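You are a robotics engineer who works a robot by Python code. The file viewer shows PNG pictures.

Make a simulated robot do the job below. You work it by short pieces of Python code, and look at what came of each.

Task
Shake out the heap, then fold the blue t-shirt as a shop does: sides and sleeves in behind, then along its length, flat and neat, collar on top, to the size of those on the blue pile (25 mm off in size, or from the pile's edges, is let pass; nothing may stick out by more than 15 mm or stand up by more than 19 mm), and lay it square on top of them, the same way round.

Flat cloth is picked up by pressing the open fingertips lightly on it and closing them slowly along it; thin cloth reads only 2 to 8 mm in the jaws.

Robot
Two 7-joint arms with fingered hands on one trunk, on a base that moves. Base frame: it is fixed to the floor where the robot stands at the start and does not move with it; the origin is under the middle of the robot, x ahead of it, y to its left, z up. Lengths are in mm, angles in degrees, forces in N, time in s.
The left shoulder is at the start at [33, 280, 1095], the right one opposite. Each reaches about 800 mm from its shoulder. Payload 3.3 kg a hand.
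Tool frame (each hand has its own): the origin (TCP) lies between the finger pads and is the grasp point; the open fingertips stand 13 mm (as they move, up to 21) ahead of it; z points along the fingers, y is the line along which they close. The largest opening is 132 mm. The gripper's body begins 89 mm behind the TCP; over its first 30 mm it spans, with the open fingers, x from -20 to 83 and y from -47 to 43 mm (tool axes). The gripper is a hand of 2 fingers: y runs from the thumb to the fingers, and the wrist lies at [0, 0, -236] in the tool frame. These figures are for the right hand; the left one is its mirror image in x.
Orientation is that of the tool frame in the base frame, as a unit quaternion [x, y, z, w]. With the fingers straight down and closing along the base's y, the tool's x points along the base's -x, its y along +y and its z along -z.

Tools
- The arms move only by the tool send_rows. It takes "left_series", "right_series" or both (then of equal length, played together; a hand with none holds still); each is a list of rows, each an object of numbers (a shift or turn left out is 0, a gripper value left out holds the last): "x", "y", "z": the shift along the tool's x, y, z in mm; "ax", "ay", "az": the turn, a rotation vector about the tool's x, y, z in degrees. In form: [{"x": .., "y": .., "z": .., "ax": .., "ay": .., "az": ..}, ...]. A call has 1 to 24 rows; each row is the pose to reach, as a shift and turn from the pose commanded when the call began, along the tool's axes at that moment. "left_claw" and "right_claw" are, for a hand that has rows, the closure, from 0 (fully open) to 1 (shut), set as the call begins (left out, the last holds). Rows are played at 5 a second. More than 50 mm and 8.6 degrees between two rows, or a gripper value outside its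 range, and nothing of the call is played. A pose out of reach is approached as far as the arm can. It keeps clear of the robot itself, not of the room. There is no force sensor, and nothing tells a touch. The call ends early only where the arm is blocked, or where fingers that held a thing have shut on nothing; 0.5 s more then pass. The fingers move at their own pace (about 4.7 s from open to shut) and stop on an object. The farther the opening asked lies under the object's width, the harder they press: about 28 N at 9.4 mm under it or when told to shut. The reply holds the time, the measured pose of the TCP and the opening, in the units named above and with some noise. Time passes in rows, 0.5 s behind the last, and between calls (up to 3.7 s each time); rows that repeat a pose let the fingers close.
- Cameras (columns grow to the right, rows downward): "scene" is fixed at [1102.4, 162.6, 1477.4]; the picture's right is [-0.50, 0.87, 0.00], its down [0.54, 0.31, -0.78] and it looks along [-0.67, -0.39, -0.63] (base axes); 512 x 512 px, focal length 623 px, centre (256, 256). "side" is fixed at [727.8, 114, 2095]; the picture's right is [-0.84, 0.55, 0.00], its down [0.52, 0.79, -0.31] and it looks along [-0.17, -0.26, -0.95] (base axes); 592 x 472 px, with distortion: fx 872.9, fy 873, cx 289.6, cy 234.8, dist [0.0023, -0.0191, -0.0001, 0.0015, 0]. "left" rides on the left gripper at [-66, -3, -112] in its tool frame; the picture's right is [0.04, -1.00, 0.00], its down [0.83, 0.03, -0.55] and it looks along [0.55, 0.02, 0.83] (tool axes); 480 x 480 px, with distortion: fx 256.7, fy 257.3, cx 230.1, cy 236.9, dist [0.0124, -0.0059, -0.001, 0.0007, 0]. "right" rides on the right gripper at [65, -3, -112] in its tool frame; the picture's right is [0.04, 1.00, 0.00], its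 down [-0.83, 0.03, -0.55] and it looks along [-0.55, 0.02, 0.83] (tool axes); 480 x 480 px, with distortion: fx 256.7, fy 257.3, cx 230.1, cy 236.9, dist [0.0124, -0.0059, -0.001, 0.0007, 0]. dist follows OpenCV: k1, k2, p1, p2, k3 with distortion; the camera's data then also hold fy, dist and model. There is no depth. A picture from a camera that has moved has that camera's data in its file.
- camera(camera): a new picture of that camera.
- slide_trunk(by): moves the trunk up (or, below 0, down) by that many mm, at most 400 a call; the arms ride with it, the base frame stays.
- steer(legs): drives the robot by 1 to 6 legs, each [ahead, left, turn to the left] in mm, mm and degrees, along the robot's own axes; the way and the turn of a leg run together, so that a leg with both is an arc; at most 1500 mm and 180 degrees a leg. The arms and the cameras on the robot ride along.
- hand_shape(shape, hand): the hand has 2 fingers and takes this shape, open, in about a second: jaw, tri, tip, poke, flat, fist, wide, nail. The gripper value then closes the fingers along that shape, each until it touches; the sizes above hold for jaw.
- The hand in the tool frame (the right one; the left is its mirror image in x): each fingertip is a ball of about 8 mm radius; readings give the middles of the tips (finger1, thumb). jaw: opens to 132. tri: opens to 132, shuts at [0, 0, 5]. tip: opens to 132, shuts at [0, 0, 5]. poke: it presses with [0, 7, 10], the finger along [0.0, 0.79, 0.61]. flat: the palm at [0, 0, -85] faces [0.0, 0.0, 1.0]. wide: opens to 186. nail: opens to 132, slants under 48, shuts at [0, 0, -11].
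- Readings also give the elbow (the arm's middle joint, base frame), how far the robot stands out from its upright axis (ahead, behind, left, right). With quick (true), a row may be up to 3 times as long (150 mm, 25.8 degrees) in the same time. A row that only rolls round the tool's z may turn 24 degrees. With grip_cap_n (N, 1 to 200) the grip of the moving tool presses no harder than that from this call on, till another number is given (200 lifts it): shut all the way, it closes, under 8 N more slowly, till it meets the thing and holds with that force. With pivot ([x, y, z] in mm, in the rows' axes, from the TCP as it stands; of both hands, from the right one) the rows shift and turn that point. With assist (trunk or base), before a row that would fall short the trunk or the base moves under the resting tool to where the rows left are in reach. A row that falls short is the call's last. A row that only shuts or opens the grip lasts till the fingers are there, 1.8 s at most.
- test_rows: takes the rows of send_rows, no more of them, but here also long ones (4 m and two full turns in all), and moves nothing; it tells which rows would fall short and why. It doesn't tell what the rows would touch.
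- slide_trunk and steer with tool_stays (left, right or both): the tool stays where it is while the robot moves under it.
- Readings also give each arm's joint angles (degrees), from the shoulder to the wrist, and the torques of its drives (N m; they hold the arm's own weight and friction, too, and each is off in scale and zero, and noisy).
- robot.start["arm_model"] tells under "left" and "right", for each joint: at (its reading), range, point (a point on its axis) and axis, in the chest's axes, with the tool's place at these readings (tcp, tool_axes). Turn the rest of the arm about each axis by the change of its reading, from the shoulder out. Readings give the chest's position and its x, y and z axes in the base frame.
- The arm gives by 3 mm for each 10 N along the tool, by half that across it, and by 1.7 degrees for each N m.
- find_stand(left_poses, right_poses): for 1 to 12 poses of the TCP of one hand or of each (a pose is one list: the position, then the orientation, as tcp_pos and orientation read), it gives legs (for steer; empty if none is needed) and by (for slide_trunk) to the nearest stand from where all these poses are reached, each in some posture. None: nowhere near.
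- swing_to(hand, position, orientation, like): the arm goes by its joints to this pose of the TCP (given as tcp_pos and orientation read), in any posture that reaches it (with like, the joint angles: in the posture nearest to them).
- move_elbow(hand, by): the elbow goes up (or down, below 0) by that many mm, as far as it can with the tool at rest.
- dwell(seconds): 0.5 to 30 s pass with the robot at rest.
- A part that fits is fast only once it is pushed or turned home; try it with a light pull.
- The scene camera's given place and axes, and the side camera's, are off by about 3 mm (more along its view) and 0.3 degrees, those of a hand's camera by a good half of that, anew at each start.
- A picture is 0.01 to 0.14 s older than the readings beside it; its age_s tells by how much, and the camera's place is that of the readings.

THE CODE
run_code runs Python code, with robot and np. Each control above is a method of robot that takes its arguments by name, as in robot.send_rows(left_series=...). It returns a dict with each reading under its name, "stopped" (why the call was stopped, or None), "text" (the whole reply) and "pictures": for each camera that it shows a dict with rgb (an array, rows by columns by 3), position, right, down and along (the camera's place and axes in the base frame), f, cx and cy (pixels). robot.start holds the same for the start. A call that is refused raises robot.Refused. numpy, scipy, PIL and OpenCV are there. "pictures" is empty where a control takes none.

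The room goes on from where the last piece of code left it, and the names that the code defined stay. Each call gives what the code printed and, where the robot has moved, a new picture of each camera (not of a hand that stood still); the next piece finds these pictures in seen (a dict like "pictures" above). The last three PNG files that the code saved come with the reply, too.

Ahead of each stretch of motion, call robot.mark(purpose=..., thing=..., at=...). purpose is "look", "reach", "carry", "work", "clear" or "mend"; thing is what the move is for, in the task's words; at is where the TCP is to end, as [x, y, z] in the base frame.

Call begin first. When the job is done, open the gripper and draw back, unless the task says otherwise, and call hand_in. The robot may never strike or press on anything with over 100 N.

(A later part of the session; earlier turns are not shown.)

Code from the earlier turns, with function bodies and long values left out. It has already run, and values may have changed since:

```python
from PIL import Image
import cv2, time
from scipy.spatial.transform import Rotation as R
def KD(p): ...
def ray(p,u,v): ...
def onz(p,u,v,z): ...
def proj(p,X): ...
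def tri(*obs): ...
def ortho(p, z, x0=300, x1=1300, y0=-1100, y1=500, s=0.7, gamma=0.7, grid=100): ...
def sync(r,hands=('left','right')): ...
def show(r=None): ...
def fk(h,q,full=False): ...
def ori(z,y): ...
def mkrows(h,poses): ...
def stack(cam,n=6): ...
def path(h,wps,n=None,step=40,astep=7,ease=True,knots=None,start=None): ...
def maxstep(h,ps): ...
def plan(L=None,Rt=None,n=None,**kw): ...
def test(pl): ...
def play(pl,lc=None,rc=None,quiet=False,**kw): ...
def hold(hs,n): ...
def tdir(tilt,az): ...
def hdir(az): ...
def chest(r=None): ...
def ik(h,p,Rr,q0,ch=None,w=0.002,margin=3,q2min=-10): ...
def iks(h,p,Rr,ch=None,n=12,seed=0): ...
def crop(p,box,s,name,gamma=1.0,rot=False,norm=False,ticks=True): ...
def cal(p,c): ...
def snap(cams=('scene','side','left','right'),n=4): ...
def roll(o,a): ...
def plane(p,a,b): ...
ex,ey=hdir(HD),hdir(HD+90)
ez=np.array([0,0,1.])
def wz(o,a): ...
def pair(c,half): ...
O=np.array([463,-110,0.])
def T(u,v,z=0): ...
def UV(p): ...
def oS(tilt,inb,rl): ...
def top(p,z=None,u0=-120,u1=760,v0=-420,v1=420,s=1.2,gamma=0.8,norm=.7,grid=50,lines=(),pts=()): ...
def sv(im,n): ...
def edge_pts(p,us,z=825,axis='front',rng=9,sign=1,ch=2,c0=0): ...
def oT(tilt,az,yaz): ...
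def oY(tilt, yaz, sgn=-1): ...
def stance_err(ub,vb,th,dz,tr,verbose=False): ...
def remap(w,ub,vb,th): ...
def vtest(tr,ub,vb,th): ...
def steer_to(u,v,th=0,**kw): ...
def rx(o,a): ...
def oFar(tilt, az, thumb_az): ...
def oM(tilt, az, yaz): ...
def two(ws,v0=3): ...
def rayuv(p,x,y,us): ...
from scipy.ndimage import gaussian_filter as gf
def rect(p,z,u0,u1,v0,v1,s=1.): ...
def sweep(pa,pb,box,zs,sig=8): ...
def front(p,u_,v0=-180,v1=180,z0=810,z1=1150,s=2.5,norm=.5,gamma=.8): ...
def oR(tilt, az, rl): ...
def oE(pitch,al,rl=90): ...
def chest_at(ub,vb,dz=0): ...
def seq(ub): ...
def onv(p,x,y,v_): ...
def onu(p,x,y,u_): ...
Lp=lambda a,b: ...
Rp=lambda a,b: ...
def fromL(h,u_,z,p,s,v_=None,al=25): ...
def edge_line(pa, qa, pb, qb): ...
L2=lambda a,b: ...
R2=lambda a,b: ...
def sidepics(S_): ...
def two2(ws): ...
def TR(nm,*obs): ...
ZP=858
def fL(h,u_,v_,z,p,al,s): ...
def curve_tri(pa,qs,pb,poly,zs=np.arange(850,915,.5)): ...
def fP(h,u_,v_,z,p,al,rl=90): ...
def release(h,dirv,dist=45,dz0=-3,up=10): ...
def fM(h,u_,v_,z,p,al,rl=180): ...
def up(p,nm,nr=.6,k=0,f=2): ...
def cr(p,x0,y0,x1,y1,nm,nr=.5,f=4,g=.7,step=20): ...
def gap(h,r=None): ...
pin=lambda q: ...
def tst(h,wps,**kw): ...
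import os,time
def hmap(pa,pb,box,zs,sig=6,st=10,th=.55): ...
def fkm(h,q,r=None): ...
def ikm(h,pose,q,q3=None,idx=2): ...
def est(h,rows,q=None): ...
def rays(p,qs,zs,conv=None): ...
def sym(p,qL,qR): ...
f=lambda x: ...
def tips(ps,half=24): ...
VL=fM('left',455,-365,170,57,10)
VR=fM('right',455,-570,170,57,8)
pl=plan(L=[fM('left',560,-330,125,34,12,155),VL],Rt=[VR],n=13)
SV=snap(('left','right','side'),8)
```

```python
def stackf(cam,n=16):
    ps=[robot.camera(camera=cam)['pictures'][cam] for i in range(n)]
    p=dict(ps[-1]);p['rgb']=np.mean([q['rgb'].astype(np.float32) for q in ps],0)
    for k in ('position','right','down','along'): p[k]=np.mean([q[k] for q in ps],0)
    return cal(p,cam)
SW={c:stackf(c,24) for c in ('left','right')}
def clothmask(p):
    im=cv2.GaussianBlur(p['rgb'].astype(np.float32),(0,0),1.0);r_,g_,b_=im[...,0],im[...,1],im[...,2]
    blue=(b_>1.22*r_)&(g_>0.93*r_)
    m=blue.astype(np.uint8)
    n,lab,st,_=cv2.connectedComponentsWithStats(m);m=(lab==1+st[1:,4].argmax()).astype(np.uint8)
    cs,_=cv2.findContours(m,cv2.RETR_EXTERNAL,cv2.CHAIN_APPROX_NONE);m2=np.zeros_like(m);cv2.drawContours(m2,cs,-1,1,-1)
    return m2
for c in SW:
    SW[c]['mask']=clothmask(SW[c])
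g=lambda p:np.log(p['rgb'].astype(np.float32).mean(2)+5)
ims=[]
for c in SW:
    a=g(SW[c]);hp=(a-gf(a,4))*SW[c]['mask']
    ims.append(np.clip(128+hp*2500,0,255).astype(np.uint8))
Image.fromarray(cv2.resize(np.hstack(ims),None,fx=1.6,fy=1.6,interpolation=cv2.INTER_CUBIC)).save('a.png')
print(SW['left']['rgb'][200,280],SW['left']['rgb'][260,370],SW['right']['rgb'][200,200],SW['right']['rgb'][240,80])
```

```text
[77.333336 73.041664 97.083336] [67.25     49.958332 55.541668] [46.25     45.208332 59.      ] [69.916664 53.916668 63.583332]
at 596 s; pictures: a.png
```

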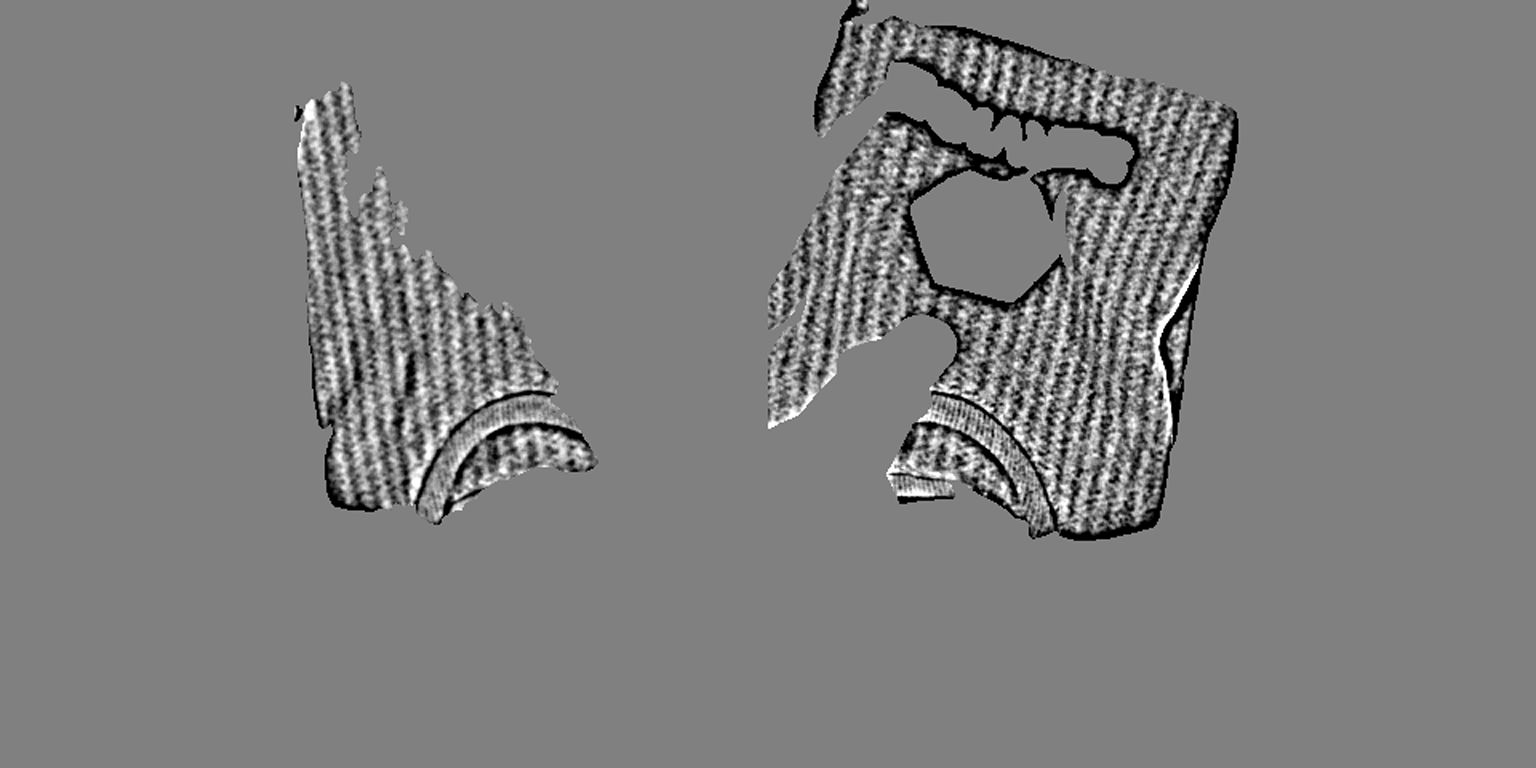

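```python
def cmask(p):
    im=cv2.GaussianBlur(p['rgb'].astype(np.float32),(0,0),.8);r_,g_,b_=im[...,0],im[...,1],im[...,2]
    m=((b_>0.98*r_)&(g_>0.86*r_)).astype(np.uint8)
    m=cv2.morphologyEx(m,cv2.MORPH_OPEN,np.ones((3,3),np.uint8))
    n,lab,st,_=cv2.connectedComponentsWithStats(m);m=(lab==1+st[1:,4].argmax()).astype(np.uint8)
    cs,_=cv2.findContours(m,cv2.RETR_EXTERNAL,cv2.CHAIN_APPROX_NONE);m2=np.zeros_like(m);cv2.drawContours(m2,cs,-1,1,-1)
    return m2
def feat(p,er=2):
    m=cv2.erode(cmask(p),np.ones((2*er+1,2*er+1),np.uint8)).astype(np.float32)
    a=g(p);lo=gf(a*m,4)/(gf(m,4)+1e-4);hp=(gf(a*m,.7)/(gf(m,.7)+1e-4)-lo)*m
    sd=np.sqrt(gf(hp*hp,3.5)/(gf(m,3.5)+1e-4))+.004
    return (hp/sd*m).astype(np.float32),m
def sgm(C,P1,P2):
    D,H,W=C.shape;tot=np.zeros_like(C);pen=np.minimum(P1*np.abs(np.arange(D)[:,None]-np.arange(D)[None])**1.5,P2).astype(np.float32)
    for ax in (1,2):
        for rev in (0,1):
            c=np.moveaxis(C,ax,0);c=c[::-1] if rev else c;L=np.zeros_like(c);L[0]=c[0]
            for i in range(1,len(c)):
                pv=L[i-1]-L[i-1].min(0);L[i]=c[i]+(pv[None]+pen[:,:,None]).min(1)
            tot+=np.moveaxis(L[::-1] if rev else L,0,ax)
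    return tot
def surf(views,box=(300,680,-640,-300),zs=np.arange(-6,68,1.5),st=4,sig=4.5,P1=.05,P2=3.,it=2,pairs=None):
    u0,u1,v0,v1=box;H,W=u1-u0,v1-v0
    U,V=np.meshgrid(u1-(np.arange(H)+.5),v1-(np.arange(W)+.5),indexing='ij');X0=O+U.reshape(-1,1)*ex+V.reshape(-1,1)*ey
    F=[feat(p) for p in views];pairs=pairs or [(i,j) for i in range(len(views)) for j in range(i)]
    def vol(base,ds):
        out=[];val=[]
        for d in ds:
            X=X0+ez*(ZP+base.reshape(-1,1)+d);w=[]
            for p,(f_,m) in zip(views,F):
                uv=proj(p,X).astype(np.float32);a,b=uv[:,0].reshape(H,W),uv[:,1].reshape(H,W)
                w.append((cv2.remap(f_,a,b,cv2.INTER_LINEAR),cv2.remap(m,a,b,cv2.INTER_LINEAR)))
            G=lambda x:cv2.GaussianBlur(x,(0,0),sig)[st//2::st,st//2::st]
            s=0;k=0
            for i,j in pairs:
                m=w[i][1]*w[j][1];a=w[i][0]*m;b=w[j][0]*m;wt=G(m);s=s+wt*G(a*b)/np.sqrt(G(a*a)*G(b*b)+1e-3);k=k+wt
            out.append(s/np.maximum(k,1));val.append(k)
        return np.array(out,np.float32),np.array(val)
    base=np.zeros((H,W));ds=zs
    for k in range(it+1):
        C,val=vol(base,ds);t=sgm(-C,P1,P2);i=t.argmin(0);tk=lambda A:np.take_along_axis(A,i[None],0)[0]
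        Z=base[st//2::st,st//2::st]+ds[i];sc=tk(C);ok=(tk(val)>.5)&(sc>.2)
        wv=ok.astype(float)+1e-3
        base=cv2.resize(gf(Z*wv,1.5)/gf(wv,1.5),(W,H),interpolation=cv2.INTER_CUBIC);ds=np.arange(-21,21.1,1.5) if k<it-1 else np.arange(-6,6.1,1.)
    return dict(Z=Z,sc=sc,ok=ok,box=box,st=st)
def shows(Hm,nm,every=3):
    import matplotlib;matplotlib.use('Agg');import matplotlib.pyplot as plt
    u0,u1,v0,v1=Hm['box'];Z=np.where(Hm['ok'],Hm['Z'],np.nan)
    fig,ax=plt.subplots(figsize=(10,10));im=ax.imshow(Z,extent=(v1,v0,u0,u1),cmap='turbo',vmin=5,vmax=55);fig.colorbar(im,shrink=.7)
    for i in range(2,Z.shape[0],5):
        for j in range(2,Z.shape[1],5):
            if np.isfinite(Z[i,j]): ax.text(v1-(j+.5)*Hm['st'],u1-(i+.5)*Hm['st'],'%d'%round(Z[i,j]),ha='center',va='center',fontsize=8)
    fig.tight_layout();fig.savefig(nm,dpi=100);plt.close(fig)
    print('pct',np.nanpercentile(Z,[5,25,50,75,90,95,98,99.5]).round(1))
t0=time.time();Hm=surf([SW['left'],SW['right']]);print(time.time()-t0)
try: shows(Hm,'a.png')
except Exception as e: print('ERR',e)
```

```text
3.0411643981933594
ERR No module named 'matplotlib'
at 596 s; pictures: none, as the robot has not moved
```

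```python
def shows(Hm,nm,f=10):
    u0,u1,v0,v1=Hm['box'];Z=np.where(Hm['ok'],Hm['Z'],np.nan);st=Hm['st']
    im=cv2.applyColorMap((np.clip((np.nan_to_num(Z)-5)/50,0,1)*255).astype(np.uint8),cv2.COLORMAP_TURBO)[...,::-1].copy();im[~Hm['ok']]=255
    im=cv2.resize(im,None,fx=f,fy=f,interpolation=cv2.INTER_NEAREST);im=cv2.copyMakeBorder(im,20,0,40,0,cv2.BORDER_CONSTANT,value=(255,255,255))
    for i in range(2,Z.shape[0],5):
        cv2.putText(im,'%d'%(u1-(i+.5)*st),(2,20+i*f+10),0,.45,(0,0,0),1)
        for j in range(2,Z.shape[1],5):
            if np.isfinite(Z[i,j]): cv2.putText(im,'%d'%round(Z[i,j]),(40+j*f-4,20+i*f+10),0,.45,(0,0,0),1)
    for j in range(2,Z.shape[1],5): cv2.putText(im,'%d'%(v1-(j+.5)*st),(40+j*f-14,14),0,.45,(0,0,0),1)
    Image.fromarray(im).save(nm)
    print('pct 5,25,50,75,90,95,98,99.5',np.nanpercentile(Z,[5,25,50,75,90,95,98,99.5]).round(1))
shows(Hm,'a.png')
```

```text
pct 5,25,50,75,90,95,98,99.5 [-15.    8.2  24.1  35.   43.2  47.1  51.1  64.4]
at 596 s; pictures: a.png
```

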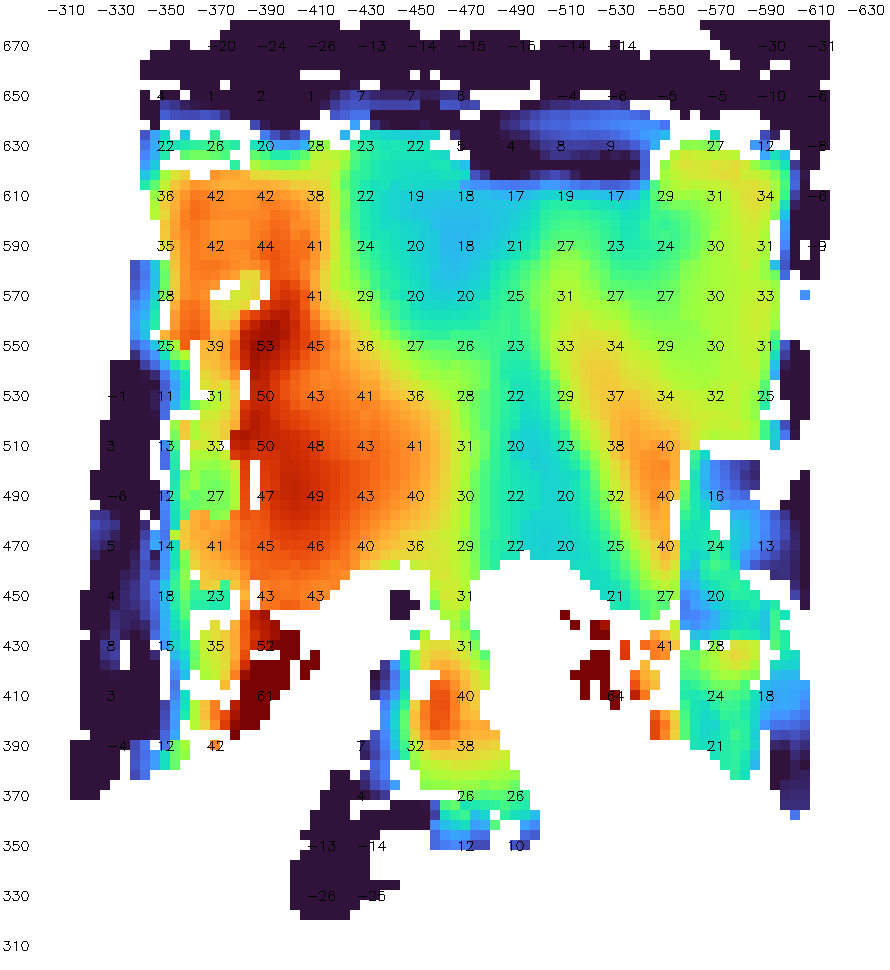

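```python
SW['side']=stackf('side',16)
cr(SW['side'],0,90,90,290,'a.png',nr=.36,f=5,step=10,g=.8)
cr(SW['left'],170,180,330,360,'b.png',nr=.5,f=5,step=10,g=.9)
```

```text
at 596 s; pictures: a.png, b.png
```

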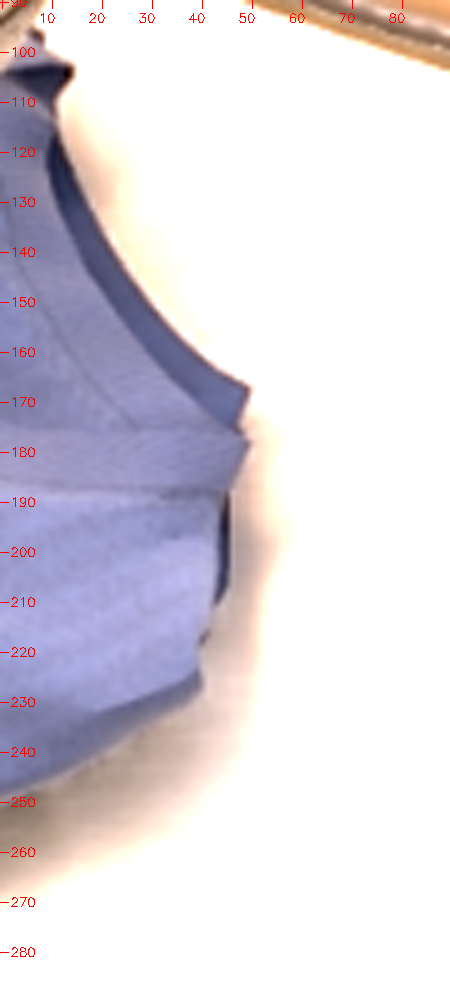

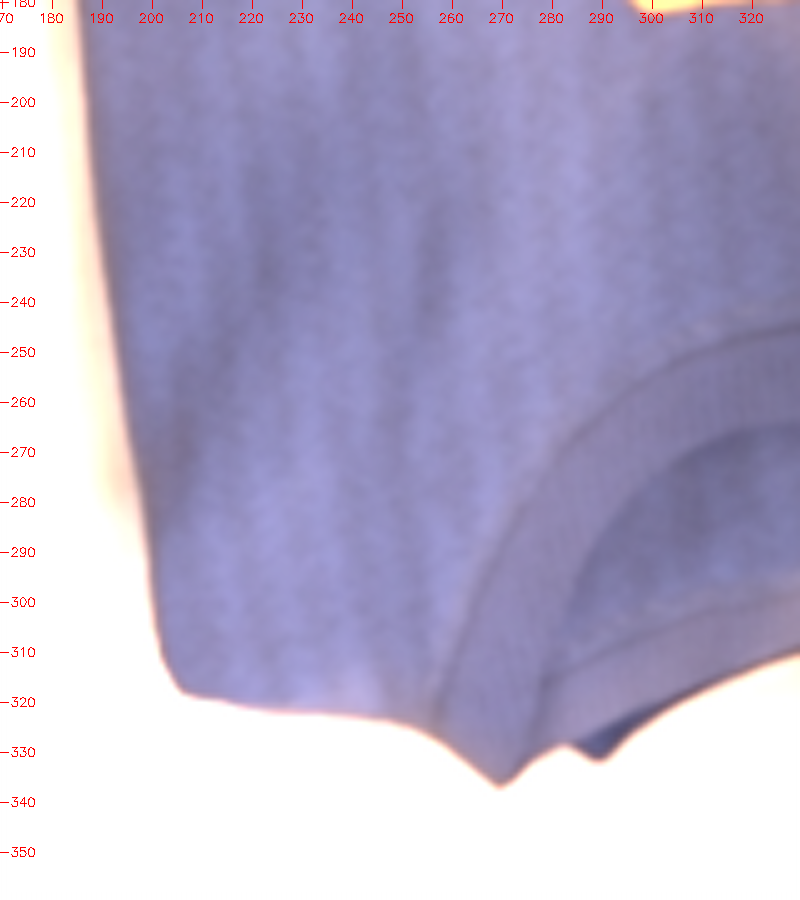

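```python
a,s_,c=SW['left'],SW['side'],SW['right']
TR('pile tip L',(a,289.5,331.5),(s_,49.5,167))
TR('tip L',(a,269.5,336.5),(s_,49.5,178))
TR('rib out L',(a,257,326),(s_,45,188))
TR('rib in cross',(a,279,315),(s_,27,175.5))
TR('corner L',(a,205,317),(s_,39.5,226))
curve_tri(a,[(201.5,305),(199.5,290),(197,275)],s_,[(39.5,227),(25,235),(10,244),(0,249)],zs=np.arange(830,900,.5))
curve_tri(a,[(215,320),(230,322),(245,323.5)],s_,[(45,188),(43.5,200),(42,210),(39.5,218),(39.5,226)],zs=np.arange(830,900,.5))
cr(c,120,240,280,360,'a.png',nr=.42,f=6,step=10,g=.9)
TR('tip R',(c,164.5,343),(s_,14,103.5))
```

```text
pile tip L [ 314. -408.  -19.] [0.0, 0.0]
tip L [ 321. -382.    1.] [0.1, 0.1]
rib out L [ 334. -370.   -1.] [1.0, 1.0]
rib in cross [ 348. -396.   13.] [0.2, 0.2]
corner L [ 363. -313.   14.] [1.7, 1.7]
(201.5, 305) [ 375. -312.   10.] 0.1
(199.5, 290) [ 392. -313.    8.] 0.1
(197, 275) [ 409. -313.    4.] 0.1
(215, 320) [ 357. -325.   17.] 0.1
(230, 322) [ 349. -340.    8.] 0.1
(245, 323.5) [ 341. -356.    1.] 0.1
tip R [ 314. -522.    8.] [2.2, 2.2]
at 596 s; pictures: a.png
```

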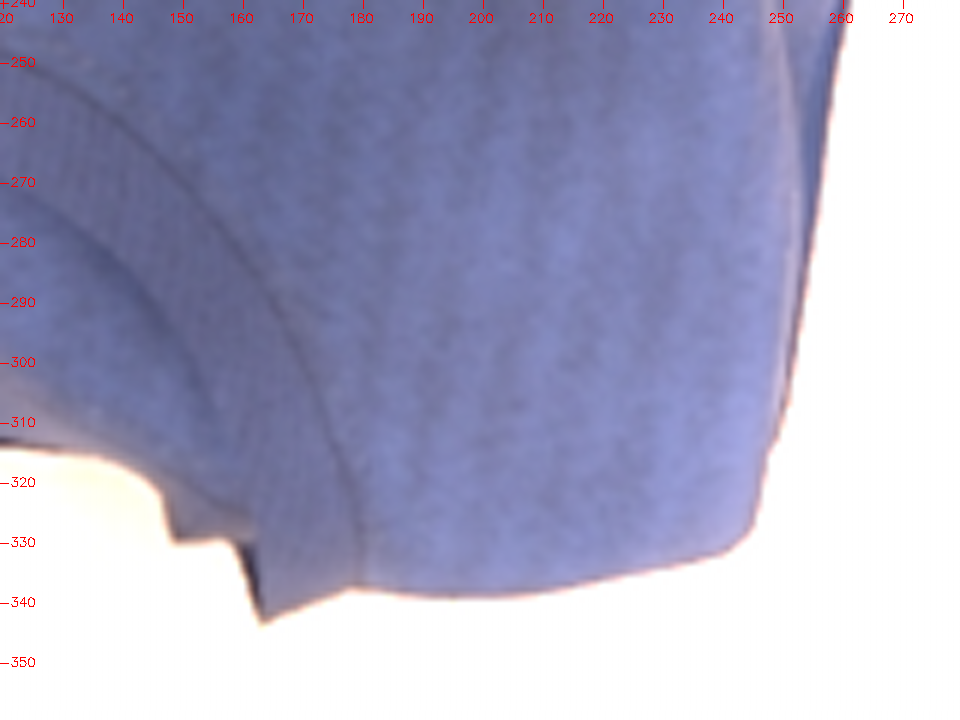

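```python
def rotp(ps,th,c=(640,-478),d=(0,0,0)):
    Q=R.from_rotvec([0,0,np.radians(th)]);C=T(c[0],c[1],0)
    return (C+Q.apply(ps[0]-C)+ex*d[0]+ey*d[1]+ez*d[2],Q*ps[1])
AL=fM('left',428,-386,33,82,7,90);AR=fM('right',422,-558,31.5,86,7,90)
print(tips(AL,48.5),tips(AR,48.5))
BL=rotp(AL,4.5,d=(0,-5,0));BR=rotp(AR,4.5,d=(0,3,0))
print(tips(BL,48.5),tips(BR,48.5))
hi=lambda ps,dz:(ps[0]+ez*dz,ps[1])
pl=plan(L=[hi(AL,45)],Rt=[hi(AR,45)])
print(len(pl['left']))
r=test({'left':pl['left']+[AL,BL],'right':pl['right']+[AR,BR]})
for h,e in (('left',[AL,BL]),('right',[AR,BR])): print(h,est(h,pl[h]+e)[-3:])
print([(j['range']) for j in robot.start['arm_model']['left']['joints']] if 'joints' in robot.start['arm_model']['left'] else robot.start['arm_model']['left'].keys())
```

```text
[[380.3, -380.1, 26.3], [475.7, -391.9, 39.7]] [[374.0, -563.9, 28.1], [470.0, -552.1, 34.9]]
[[373.5, -405.8, 26.3], [469.4, -410.0, 39.7]] [[381.5, -581.5, 28.1], [476.4, -562.2, 34.9]]
16
TEST 18 rows: left hand would fall short: row 6, 7, 8, 9, 10, 11, 12, 13, 14, 15, 16, 17, 18 (row 6: the arm would meet the robot's body; short by 3.0 mm and 3.0 degrees; no clear posture reaches the last pose from here; it does with the base 100.0 mm ahead and 0.0 to the left; it does with the tool turned by [-2.0, -15.0, 0.0] degrees about the base axes; with assist the robot looks for a place from which the rows are in reach)
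right hand would fall short: row 7, 8, 9, 10, 11, 12, 13, 14, 15, 16, 17, 18 (row 7: the arm would meet the robot's body; short by 7.0 mm and 7.0 degrees; another posture of the arm reaches the last pose; with assist the robot looks for a place from which the rows are in reach)
left fingertips at the last pose, as now bent (base frame): [[796.0, -537.0, 881.0], [921.0, -551.0, 901.0]]
right fingertips at the last pose, as now bent (base frame): [[792.0, -717.0, 885.0], [918.0,
left [([117.0, -25.0, -170.0, 16.0, -38.0, 85.0, -19.0], [151.0, -308.0, 1129.0]), ([112.0, -26.0, -166.0, 16.0, -49.0, 79.0, -28.0], [154.0, -314.0, 1107.0]), ([112.0, -29.0, -168.0, 15.0, -45.0, 80.0, -17.0], [148.0, -324.0, 1104.0])]
right [([117.0, -23.0, -172.0, 17.0, -41.0, 89.0, -23.0], [159.0, -622.0, 1132.0]), ([113.0, -23.0, -168.0, 17.0, -51.0, 83.0, -32.0], [162.0, -617.0, 1110.0]), ([113.0, -21.0, -168.0, 18.0, -49.0, 82.0, -36.0], [166.0, -626.0, 1111.0])]
dict_keys(['at', 'range', 'point', 'axis', 'slides', 'tcp', 'tool_axes'])
at 596 s; pictures: scene, side
```

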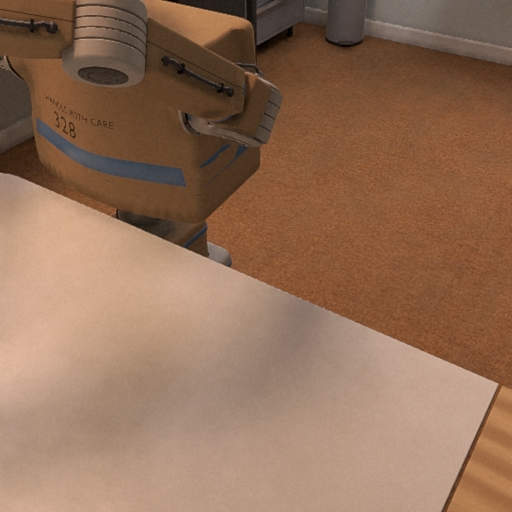

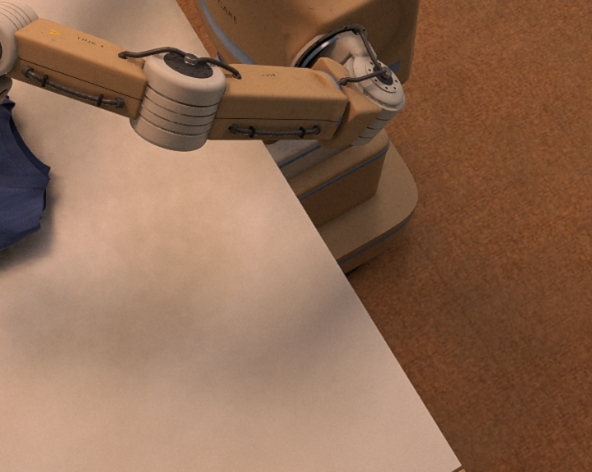

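```python
AL=fM('left',420,-390,31,48,12);AR=fM('right',405,-560,28,48,12)
print(tips(AL),tips(AR))
BL=rotp(AL,4.8,d=(0,-5,0));BR=rotp(AR,4.8,d=(0,2,0))
print(tips(BL),tips(BR))
pl=plan(L=[hi(AL,35),AL],Rt=[hi(AR,35),AR],n=14)
r=test({'left':pl['left']+[BL],'right':pl['right']+[BR]})
for h,e in (('left',[BL]),('right',[BR])): print(h,est(h,pl[h]+e)[-2:])
```

```text
[[425.0, -366.5, 31.0], [415.0, -413.5, 31.0]] [[410.0, -583.5, 28.0], [400.0, -536.5, 28.0]]
[[416.4, -389.9, 31.0], [410.4, -437.5, 31.0]] [[419.6, -600.4, 28.0], [405.7, -554.4, 28.0]]
TEST 15 rows: every row is in reach
left fingertips at the last pose, as now bent (base frame): [[863.0, -487.0, 889.0], [838.0, -612.0, 890.0]]
right fingertips at the last pose, as now bent (base frame): [[853.0, -775.0, 886.0], [824.0, -650.0, 886.0]]
left [([120.0, 9.0, -108.0, 94.0, -62.0, -17.0, -107.0], [167.0, -159.0, 1170.0]), ([120.0, 1.0, -107.0, 90.0, -67.0, -16.0, -99.0], [167.0, -199.0, 1171.0])]
right [([122.0, 15.0, -111.0, 104.0, -61.0, -19.0, -104.0], [163.0, -790.0, 1179.0]), ([122.0, 22.0, -112.0, 105.0, -56.0, -17.0, -114.0], [158.0, -822.0, 1173.0])]
at 596 s; pictures: scene, side
```

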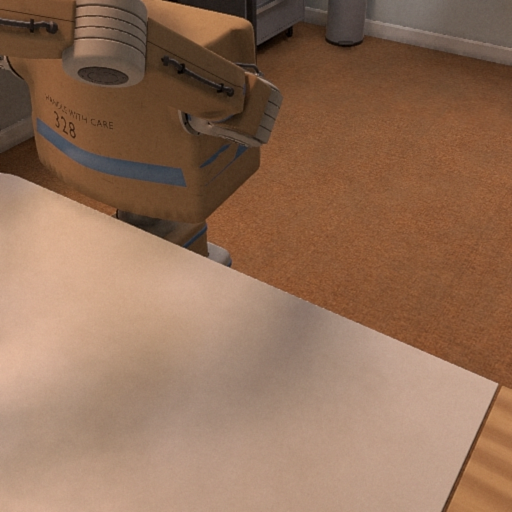

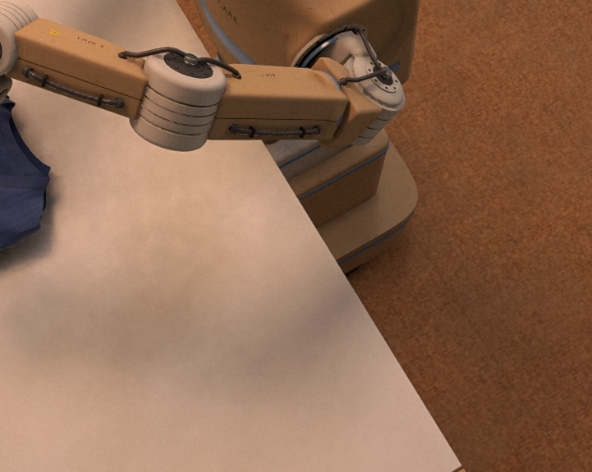

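```python
robot.mark(purpose='mend',thing='blue t-shirt, square its collar end with the pile',at=AL[0].round().tolist())
pl=plan(L=[hi(AL,42)],Rt=[hi(AR,42)],n=12)
r=play(pl,lc=0.73,rc=0.73);gap('left');gap('right')
SX={c:stackf(c,16) for c in ('left','right')}
up(SX['left'],'a.png',.5);up(SX['right'],'b.png',.45)
Hm=surf([SW['left'],SW['right'],SX['left'],SX['right']],pairs=[(0,1),(0,2),(1,3),(0,3),(1,2),(2,3)]);shows(Hm,'c.png')
```

```text
t 599.3 stopped None base [296.9, -563.9, -3.4] chest [318.0, -563.0, 1056.2] [0.9946, -0.0559, -0.0877]
  left [854.6, -524.8, 934.8] z [ 0.64 -0.18 -0.74] y [0.27 0.96 0.  ] w 34.8 q [124.4, 9.5, -104.6, 93.2, -65.7, -11.5, -107.5] elb [607.0, -277.0, 1194.0]
  right [828.5, -695.2, 932.1] z [ 0.66  0.1  -0.75] y [ 0.15 -0.99 -0.  ] w 35.4 q [127.0, 16.2, -106.9, 102.9, -64.7, -11.9, -104.5] elb [561.0, -913.0, 1202.0]
  err left [ 0.1 -0.1  0.1] 0.2
  err right [-0.2 -0.4  0.4] 0.5
left_fingertips [[0.1, 25.0, 5.4], [-0.1, -25.9, 5.0]]
right_fingertips [[0.0, 25.6, 4.9], [0.2, -25.9, 4.8]]
pct 5,25,50,75,90,95,98,99.5 [-12.3  17.9  24.6  33.5  42.1  44.6  47.7  51.6]
at 599 s; pictures: scene, right, left, side, a.png, b.png, c.png
```

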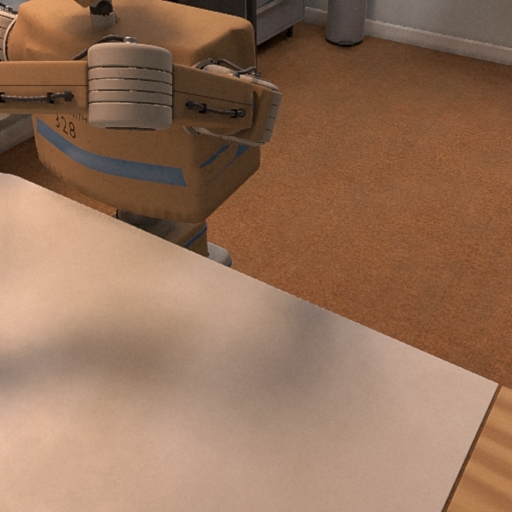

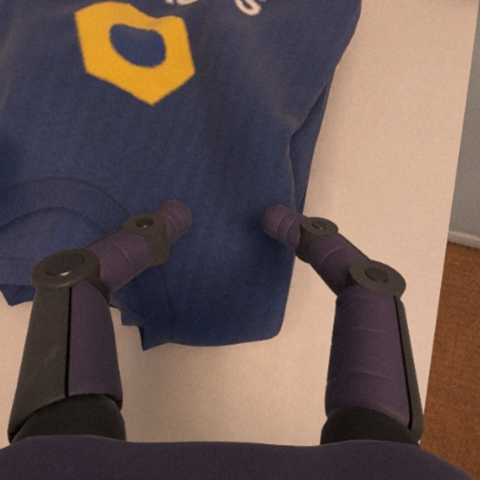

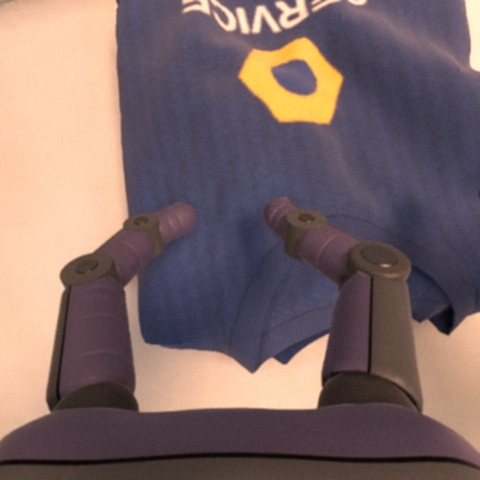

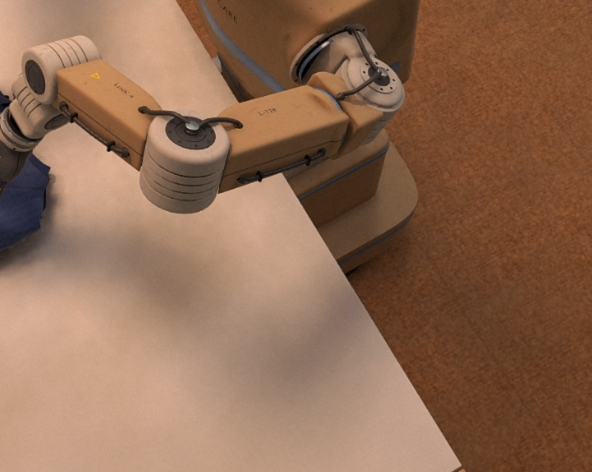

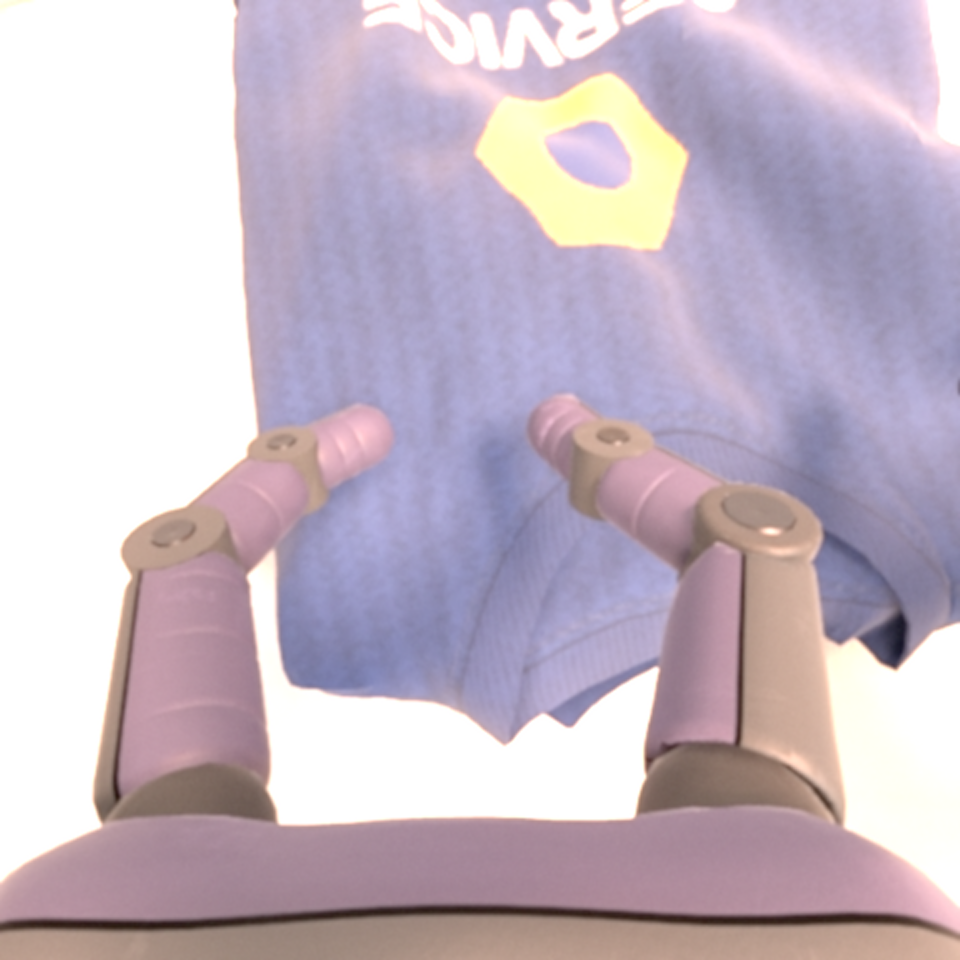

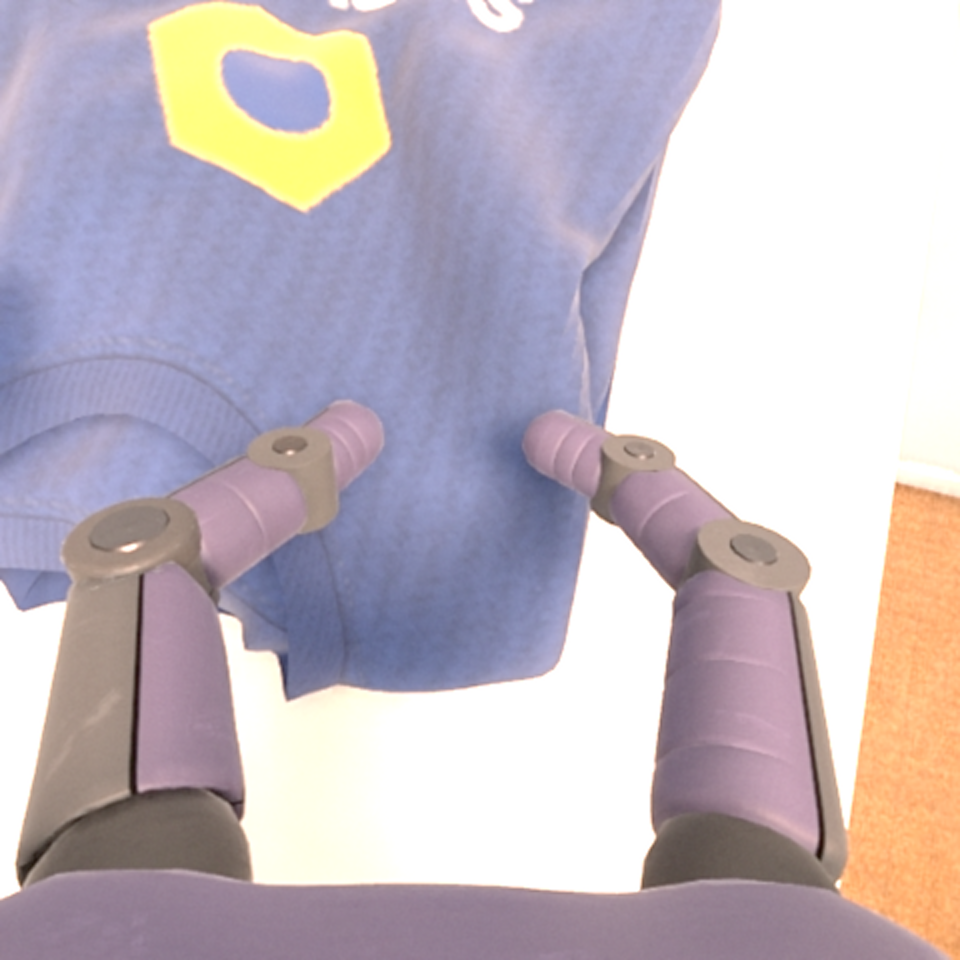

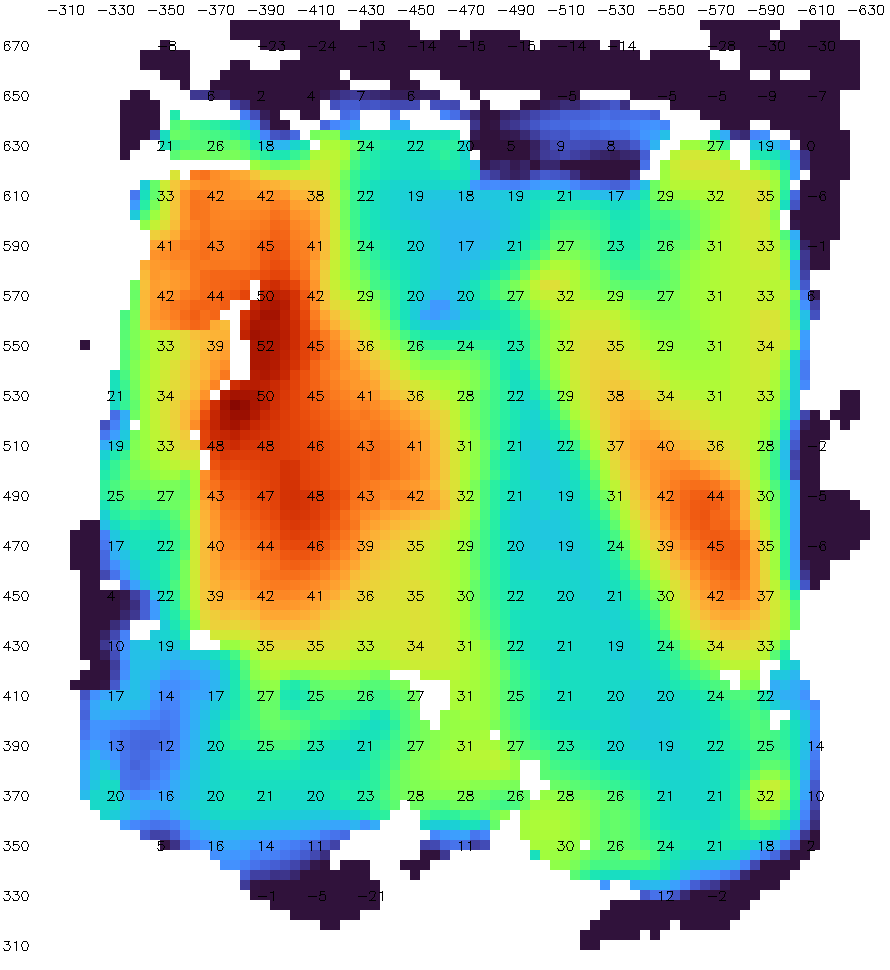

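```python
AL=fM('left',416,-394,25,48,12,174);AR=fM('right',403,-560,22.5,48,12,183)
print(tips(AL,25.5),tips(AR,25.5))
pl=plan(L=[AL],Rt=[AR],n=6)
r=play(pl);gap('left');gap('right');print(r['left_joint torques'],r['right_joint torques'])
SY1={c:stackf(c,6) for c in ('left','right')}
up(SY1['left'],'a.png',.5);up(SY1['right'],'b.png',.45)
```

```text
[[419.3, -368.8, 23.2], [412.7, -419.2, 26.8]] [[409.3, -584.7, 23.4], [396.7, -535.3, 21.6]]
t 600.9 stopped None base [296.9, -563.9, -3.4] chest [318.1, -563.1, 1056.2] [0.9946, -0.0558, -0.0878]
  left [850.8, -529.3, 887.1] z [ 0.65 -0.18 -0.74] y [ 0.2   0.98 -0.07] w 34.8 q [118.4, 8.7, -106.3, 95.4, -64.1, -18.7, -100.0] elb [620.0, -282.0, 1165.0]
  right [826.1, -695.1, 884.4] z [ 0.66  0.1  -0.74] y [ 0.19 -0.98  0.03] w 35.4 q [121.7, 15.5, -110.0, 105.5, -62.1, -19.6, -105.4] elb [575.0, -910.0, 1177.0]
  err left [ 0.6 -0.9  0.4] 0.3
  err right [-0.6 -0.4  0.2] 0.1
left_fingertips [[0.1, 25.0, 5.4], [-0.1, -25.9, 5.0]]
right_fingertips [[0.0, 25.6, 4.9], [0.9, -26.7, 4.7]]
[14.25, 1.34, 5.34, -2.15, 0.25, -0.47, -0.01] [12.75, 0.21, 4.79, -1.68, 0.19, -0.53, 0.15]
at 601 s; pictures: scene, right, left, side, a.png, b.png
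```

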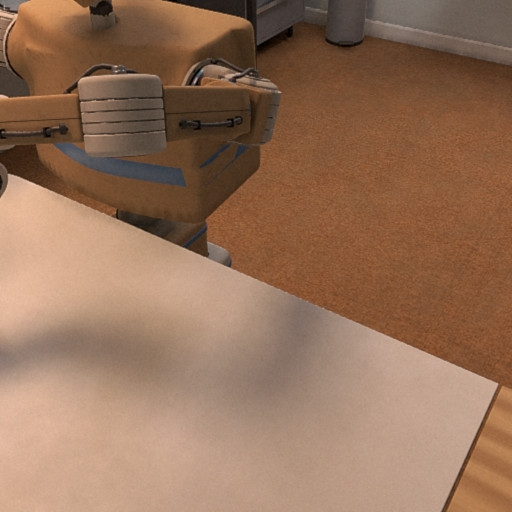

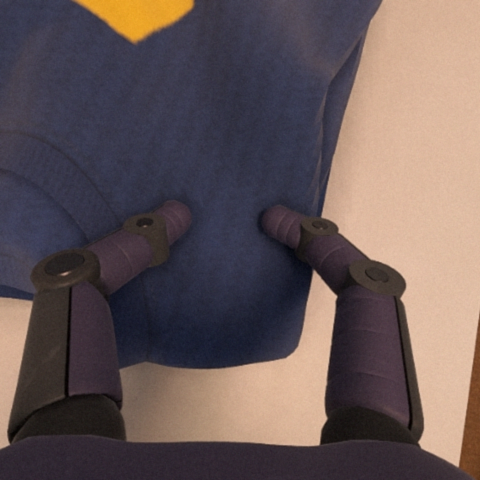

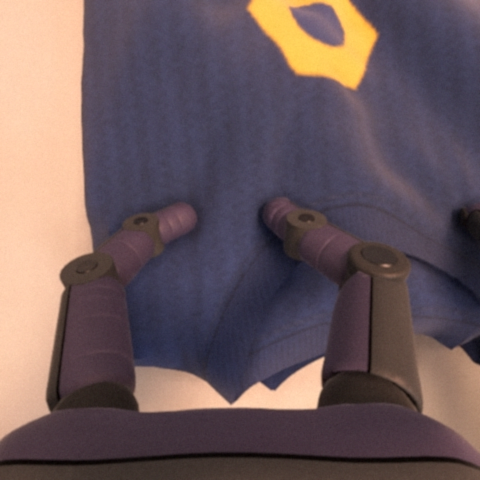

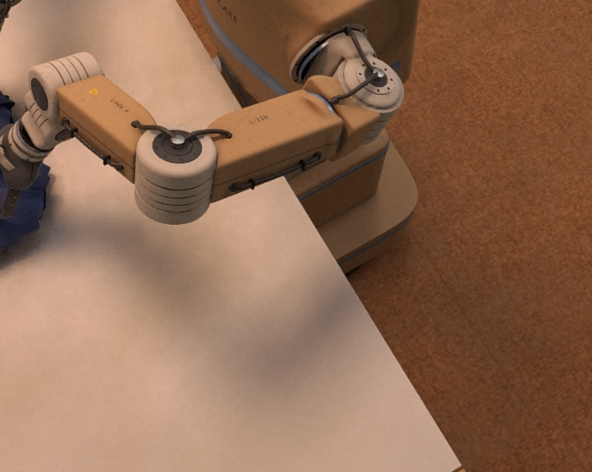

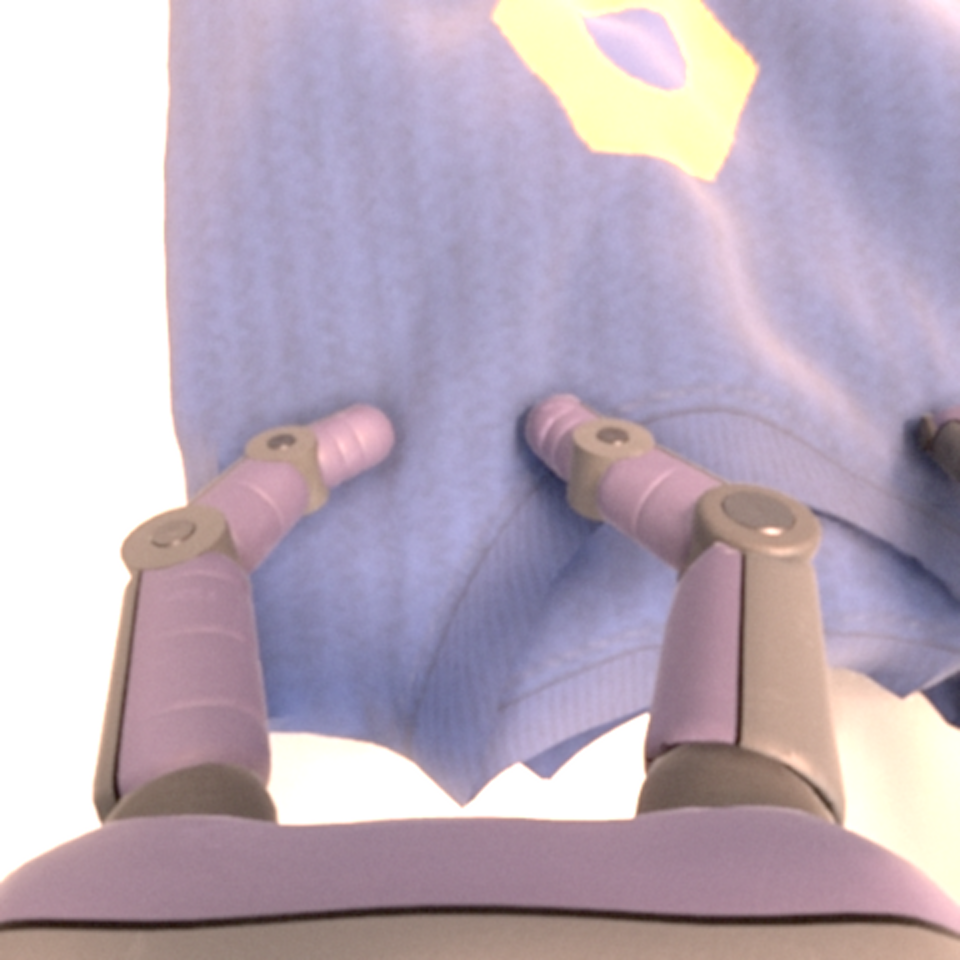

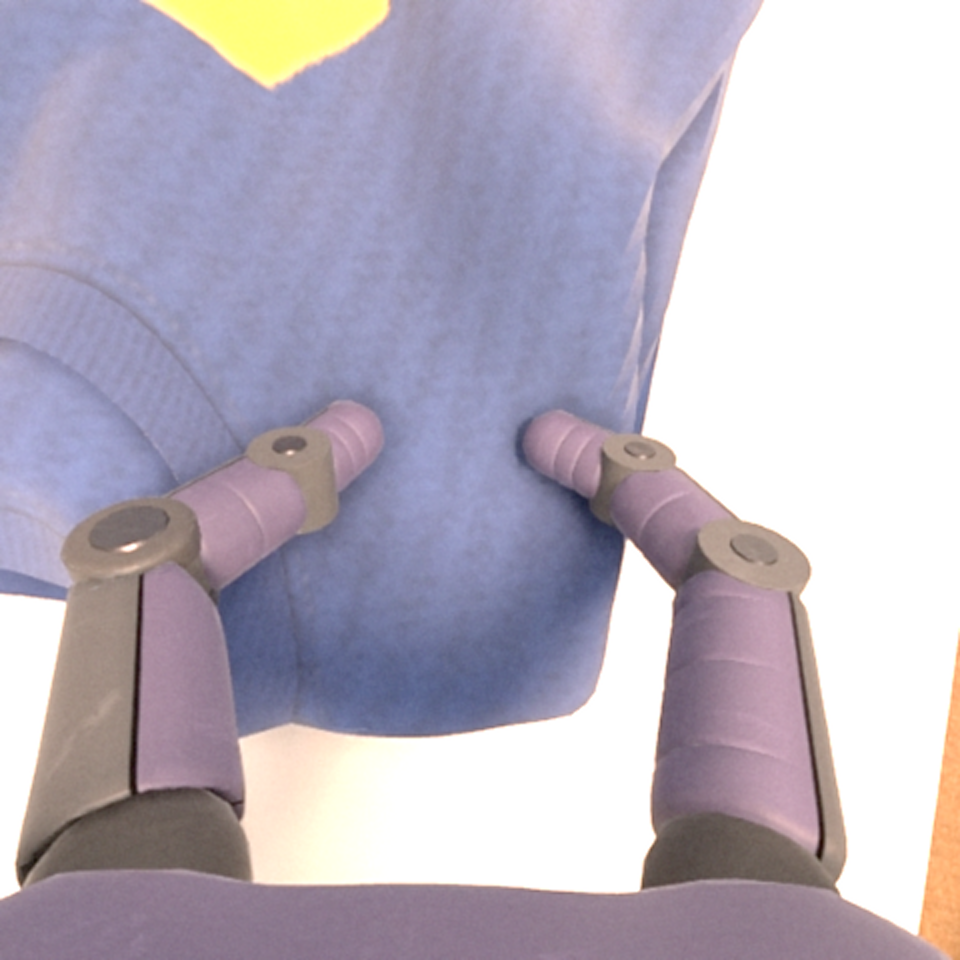

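```python
def dr(f,dzl=-1.5,dzr=0): return rotp(AL,4.8*f,d=(0,-5*f,dzl)),rotp(AR,4.8*f,d=(0,2*f,dzr))
fs=[0.03,.1,.2,.32,.44,.54,.6]
pl={'left':[dr(f)[0] for f in fs],'right':[dr(f)[1] for f in fs]}
robot.mark(purpose='mend',thing='blue t-shirt, square its collar end with the pile',at=dr(1)[0][0].round().tolist())
r=play(pl);gap('left');gap('right')
SY2={c:stackf(c,6) for c in ('left','right')}
up(SY2['left'],'a.png',.5);up(SY2['right'],'b.png',.45)
def flow(p,q,pts,w=14):
    a=g(p);b=g(q);a=a-gf(a,5);b=b-gf(b,5);out=[]
    for x,y in pts:
        t=a[y-w:y+w,x-w:x+w].astype(np.float32);y0=max(y-w-40,0);x0=max(x-w-40,0)
        m=cv2.matchTemplate(b[y0:y+w+40,x0:x+w+40].astype(np.float32),t,cv2.TM_CCOEFF_NORMED);_,s,_,l=cv2.minMaxLoc(m)
        out.append(((x,y),(x0+l[0]+w-x,y0+l[1]+w-y),round(s,2)))
    return out
print(flow(SY1['left'],SY2['left'],[(230,215),(230,300),(140,150),(230,120),(330,45),(380,200),(235,380)]))
print(flow(SY1['right'],SY2['right'],[(228,215),(228,300),(230,120),(130,35),(60,170),(290,100),(280,345)]))
```

```text
t 602.8 stopped None base [296.9, -563.9, -3.4] chest [318.0, -563.2, 1056.2] [0.9946, -0.0558, -0.0877]
  left [846.2, -542.6, 885.9] z [ 0.65 -0.15 -0.74] y [ 0.15  0.99 -0.07] w 33.3 q [118.3, 4.5, -105.8, 93.1, -66.8, -19.0, -95.1] elb [619.0, -303.0, 1165.0]
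  right [830.6, -706.1, 884.8] z [ 0.65  0.13 -0.75] y [ 0.23 -0.97  0.03] w 36.0 q [121.4, 19.4, -110.4, 105.7, -59.0, -18.7, -111.9] elb [571.0, -929.0, 1174.0]
  err left [0.9 0.1 0.7] 0.3
  err right [ 0.1 -0.4  0.6] 0.4
left_fingertips [[-0.3, 27.1, 6.2], [-0.1, -25.9, 5.0]]
right_fingertips [[0.2, 26.2, 5.2], [0.9, -26.7, 4.7]]
[((230, 215), (-11, -1), 0.82), ((230, 300), (-16, -2), 0.78), ((140, 150), (-15, -5), 0.76), ((230, 120), (-12, -2), 0.82), ((330, 45), (-13, 1), 0.58), ((380, 200), (-14, 2), 0.87), ((235, 380), (-24, -1), 0.95)]
[((228, 215), (-7, 1), 0.71), ((228, 300), (-13, 1), 0.57), ((230, 120), (-9, 5), 0.63), ((130, 35), (-9, 2), 0.98), ((60, 170), (-8, -2), 0.82), ((290, 100), (-11, 3), 0.69), ((280, 345), (-23, 8), 0.93)]
at 605 s; pictures: scene, right, left, side, a.png, b.png
```

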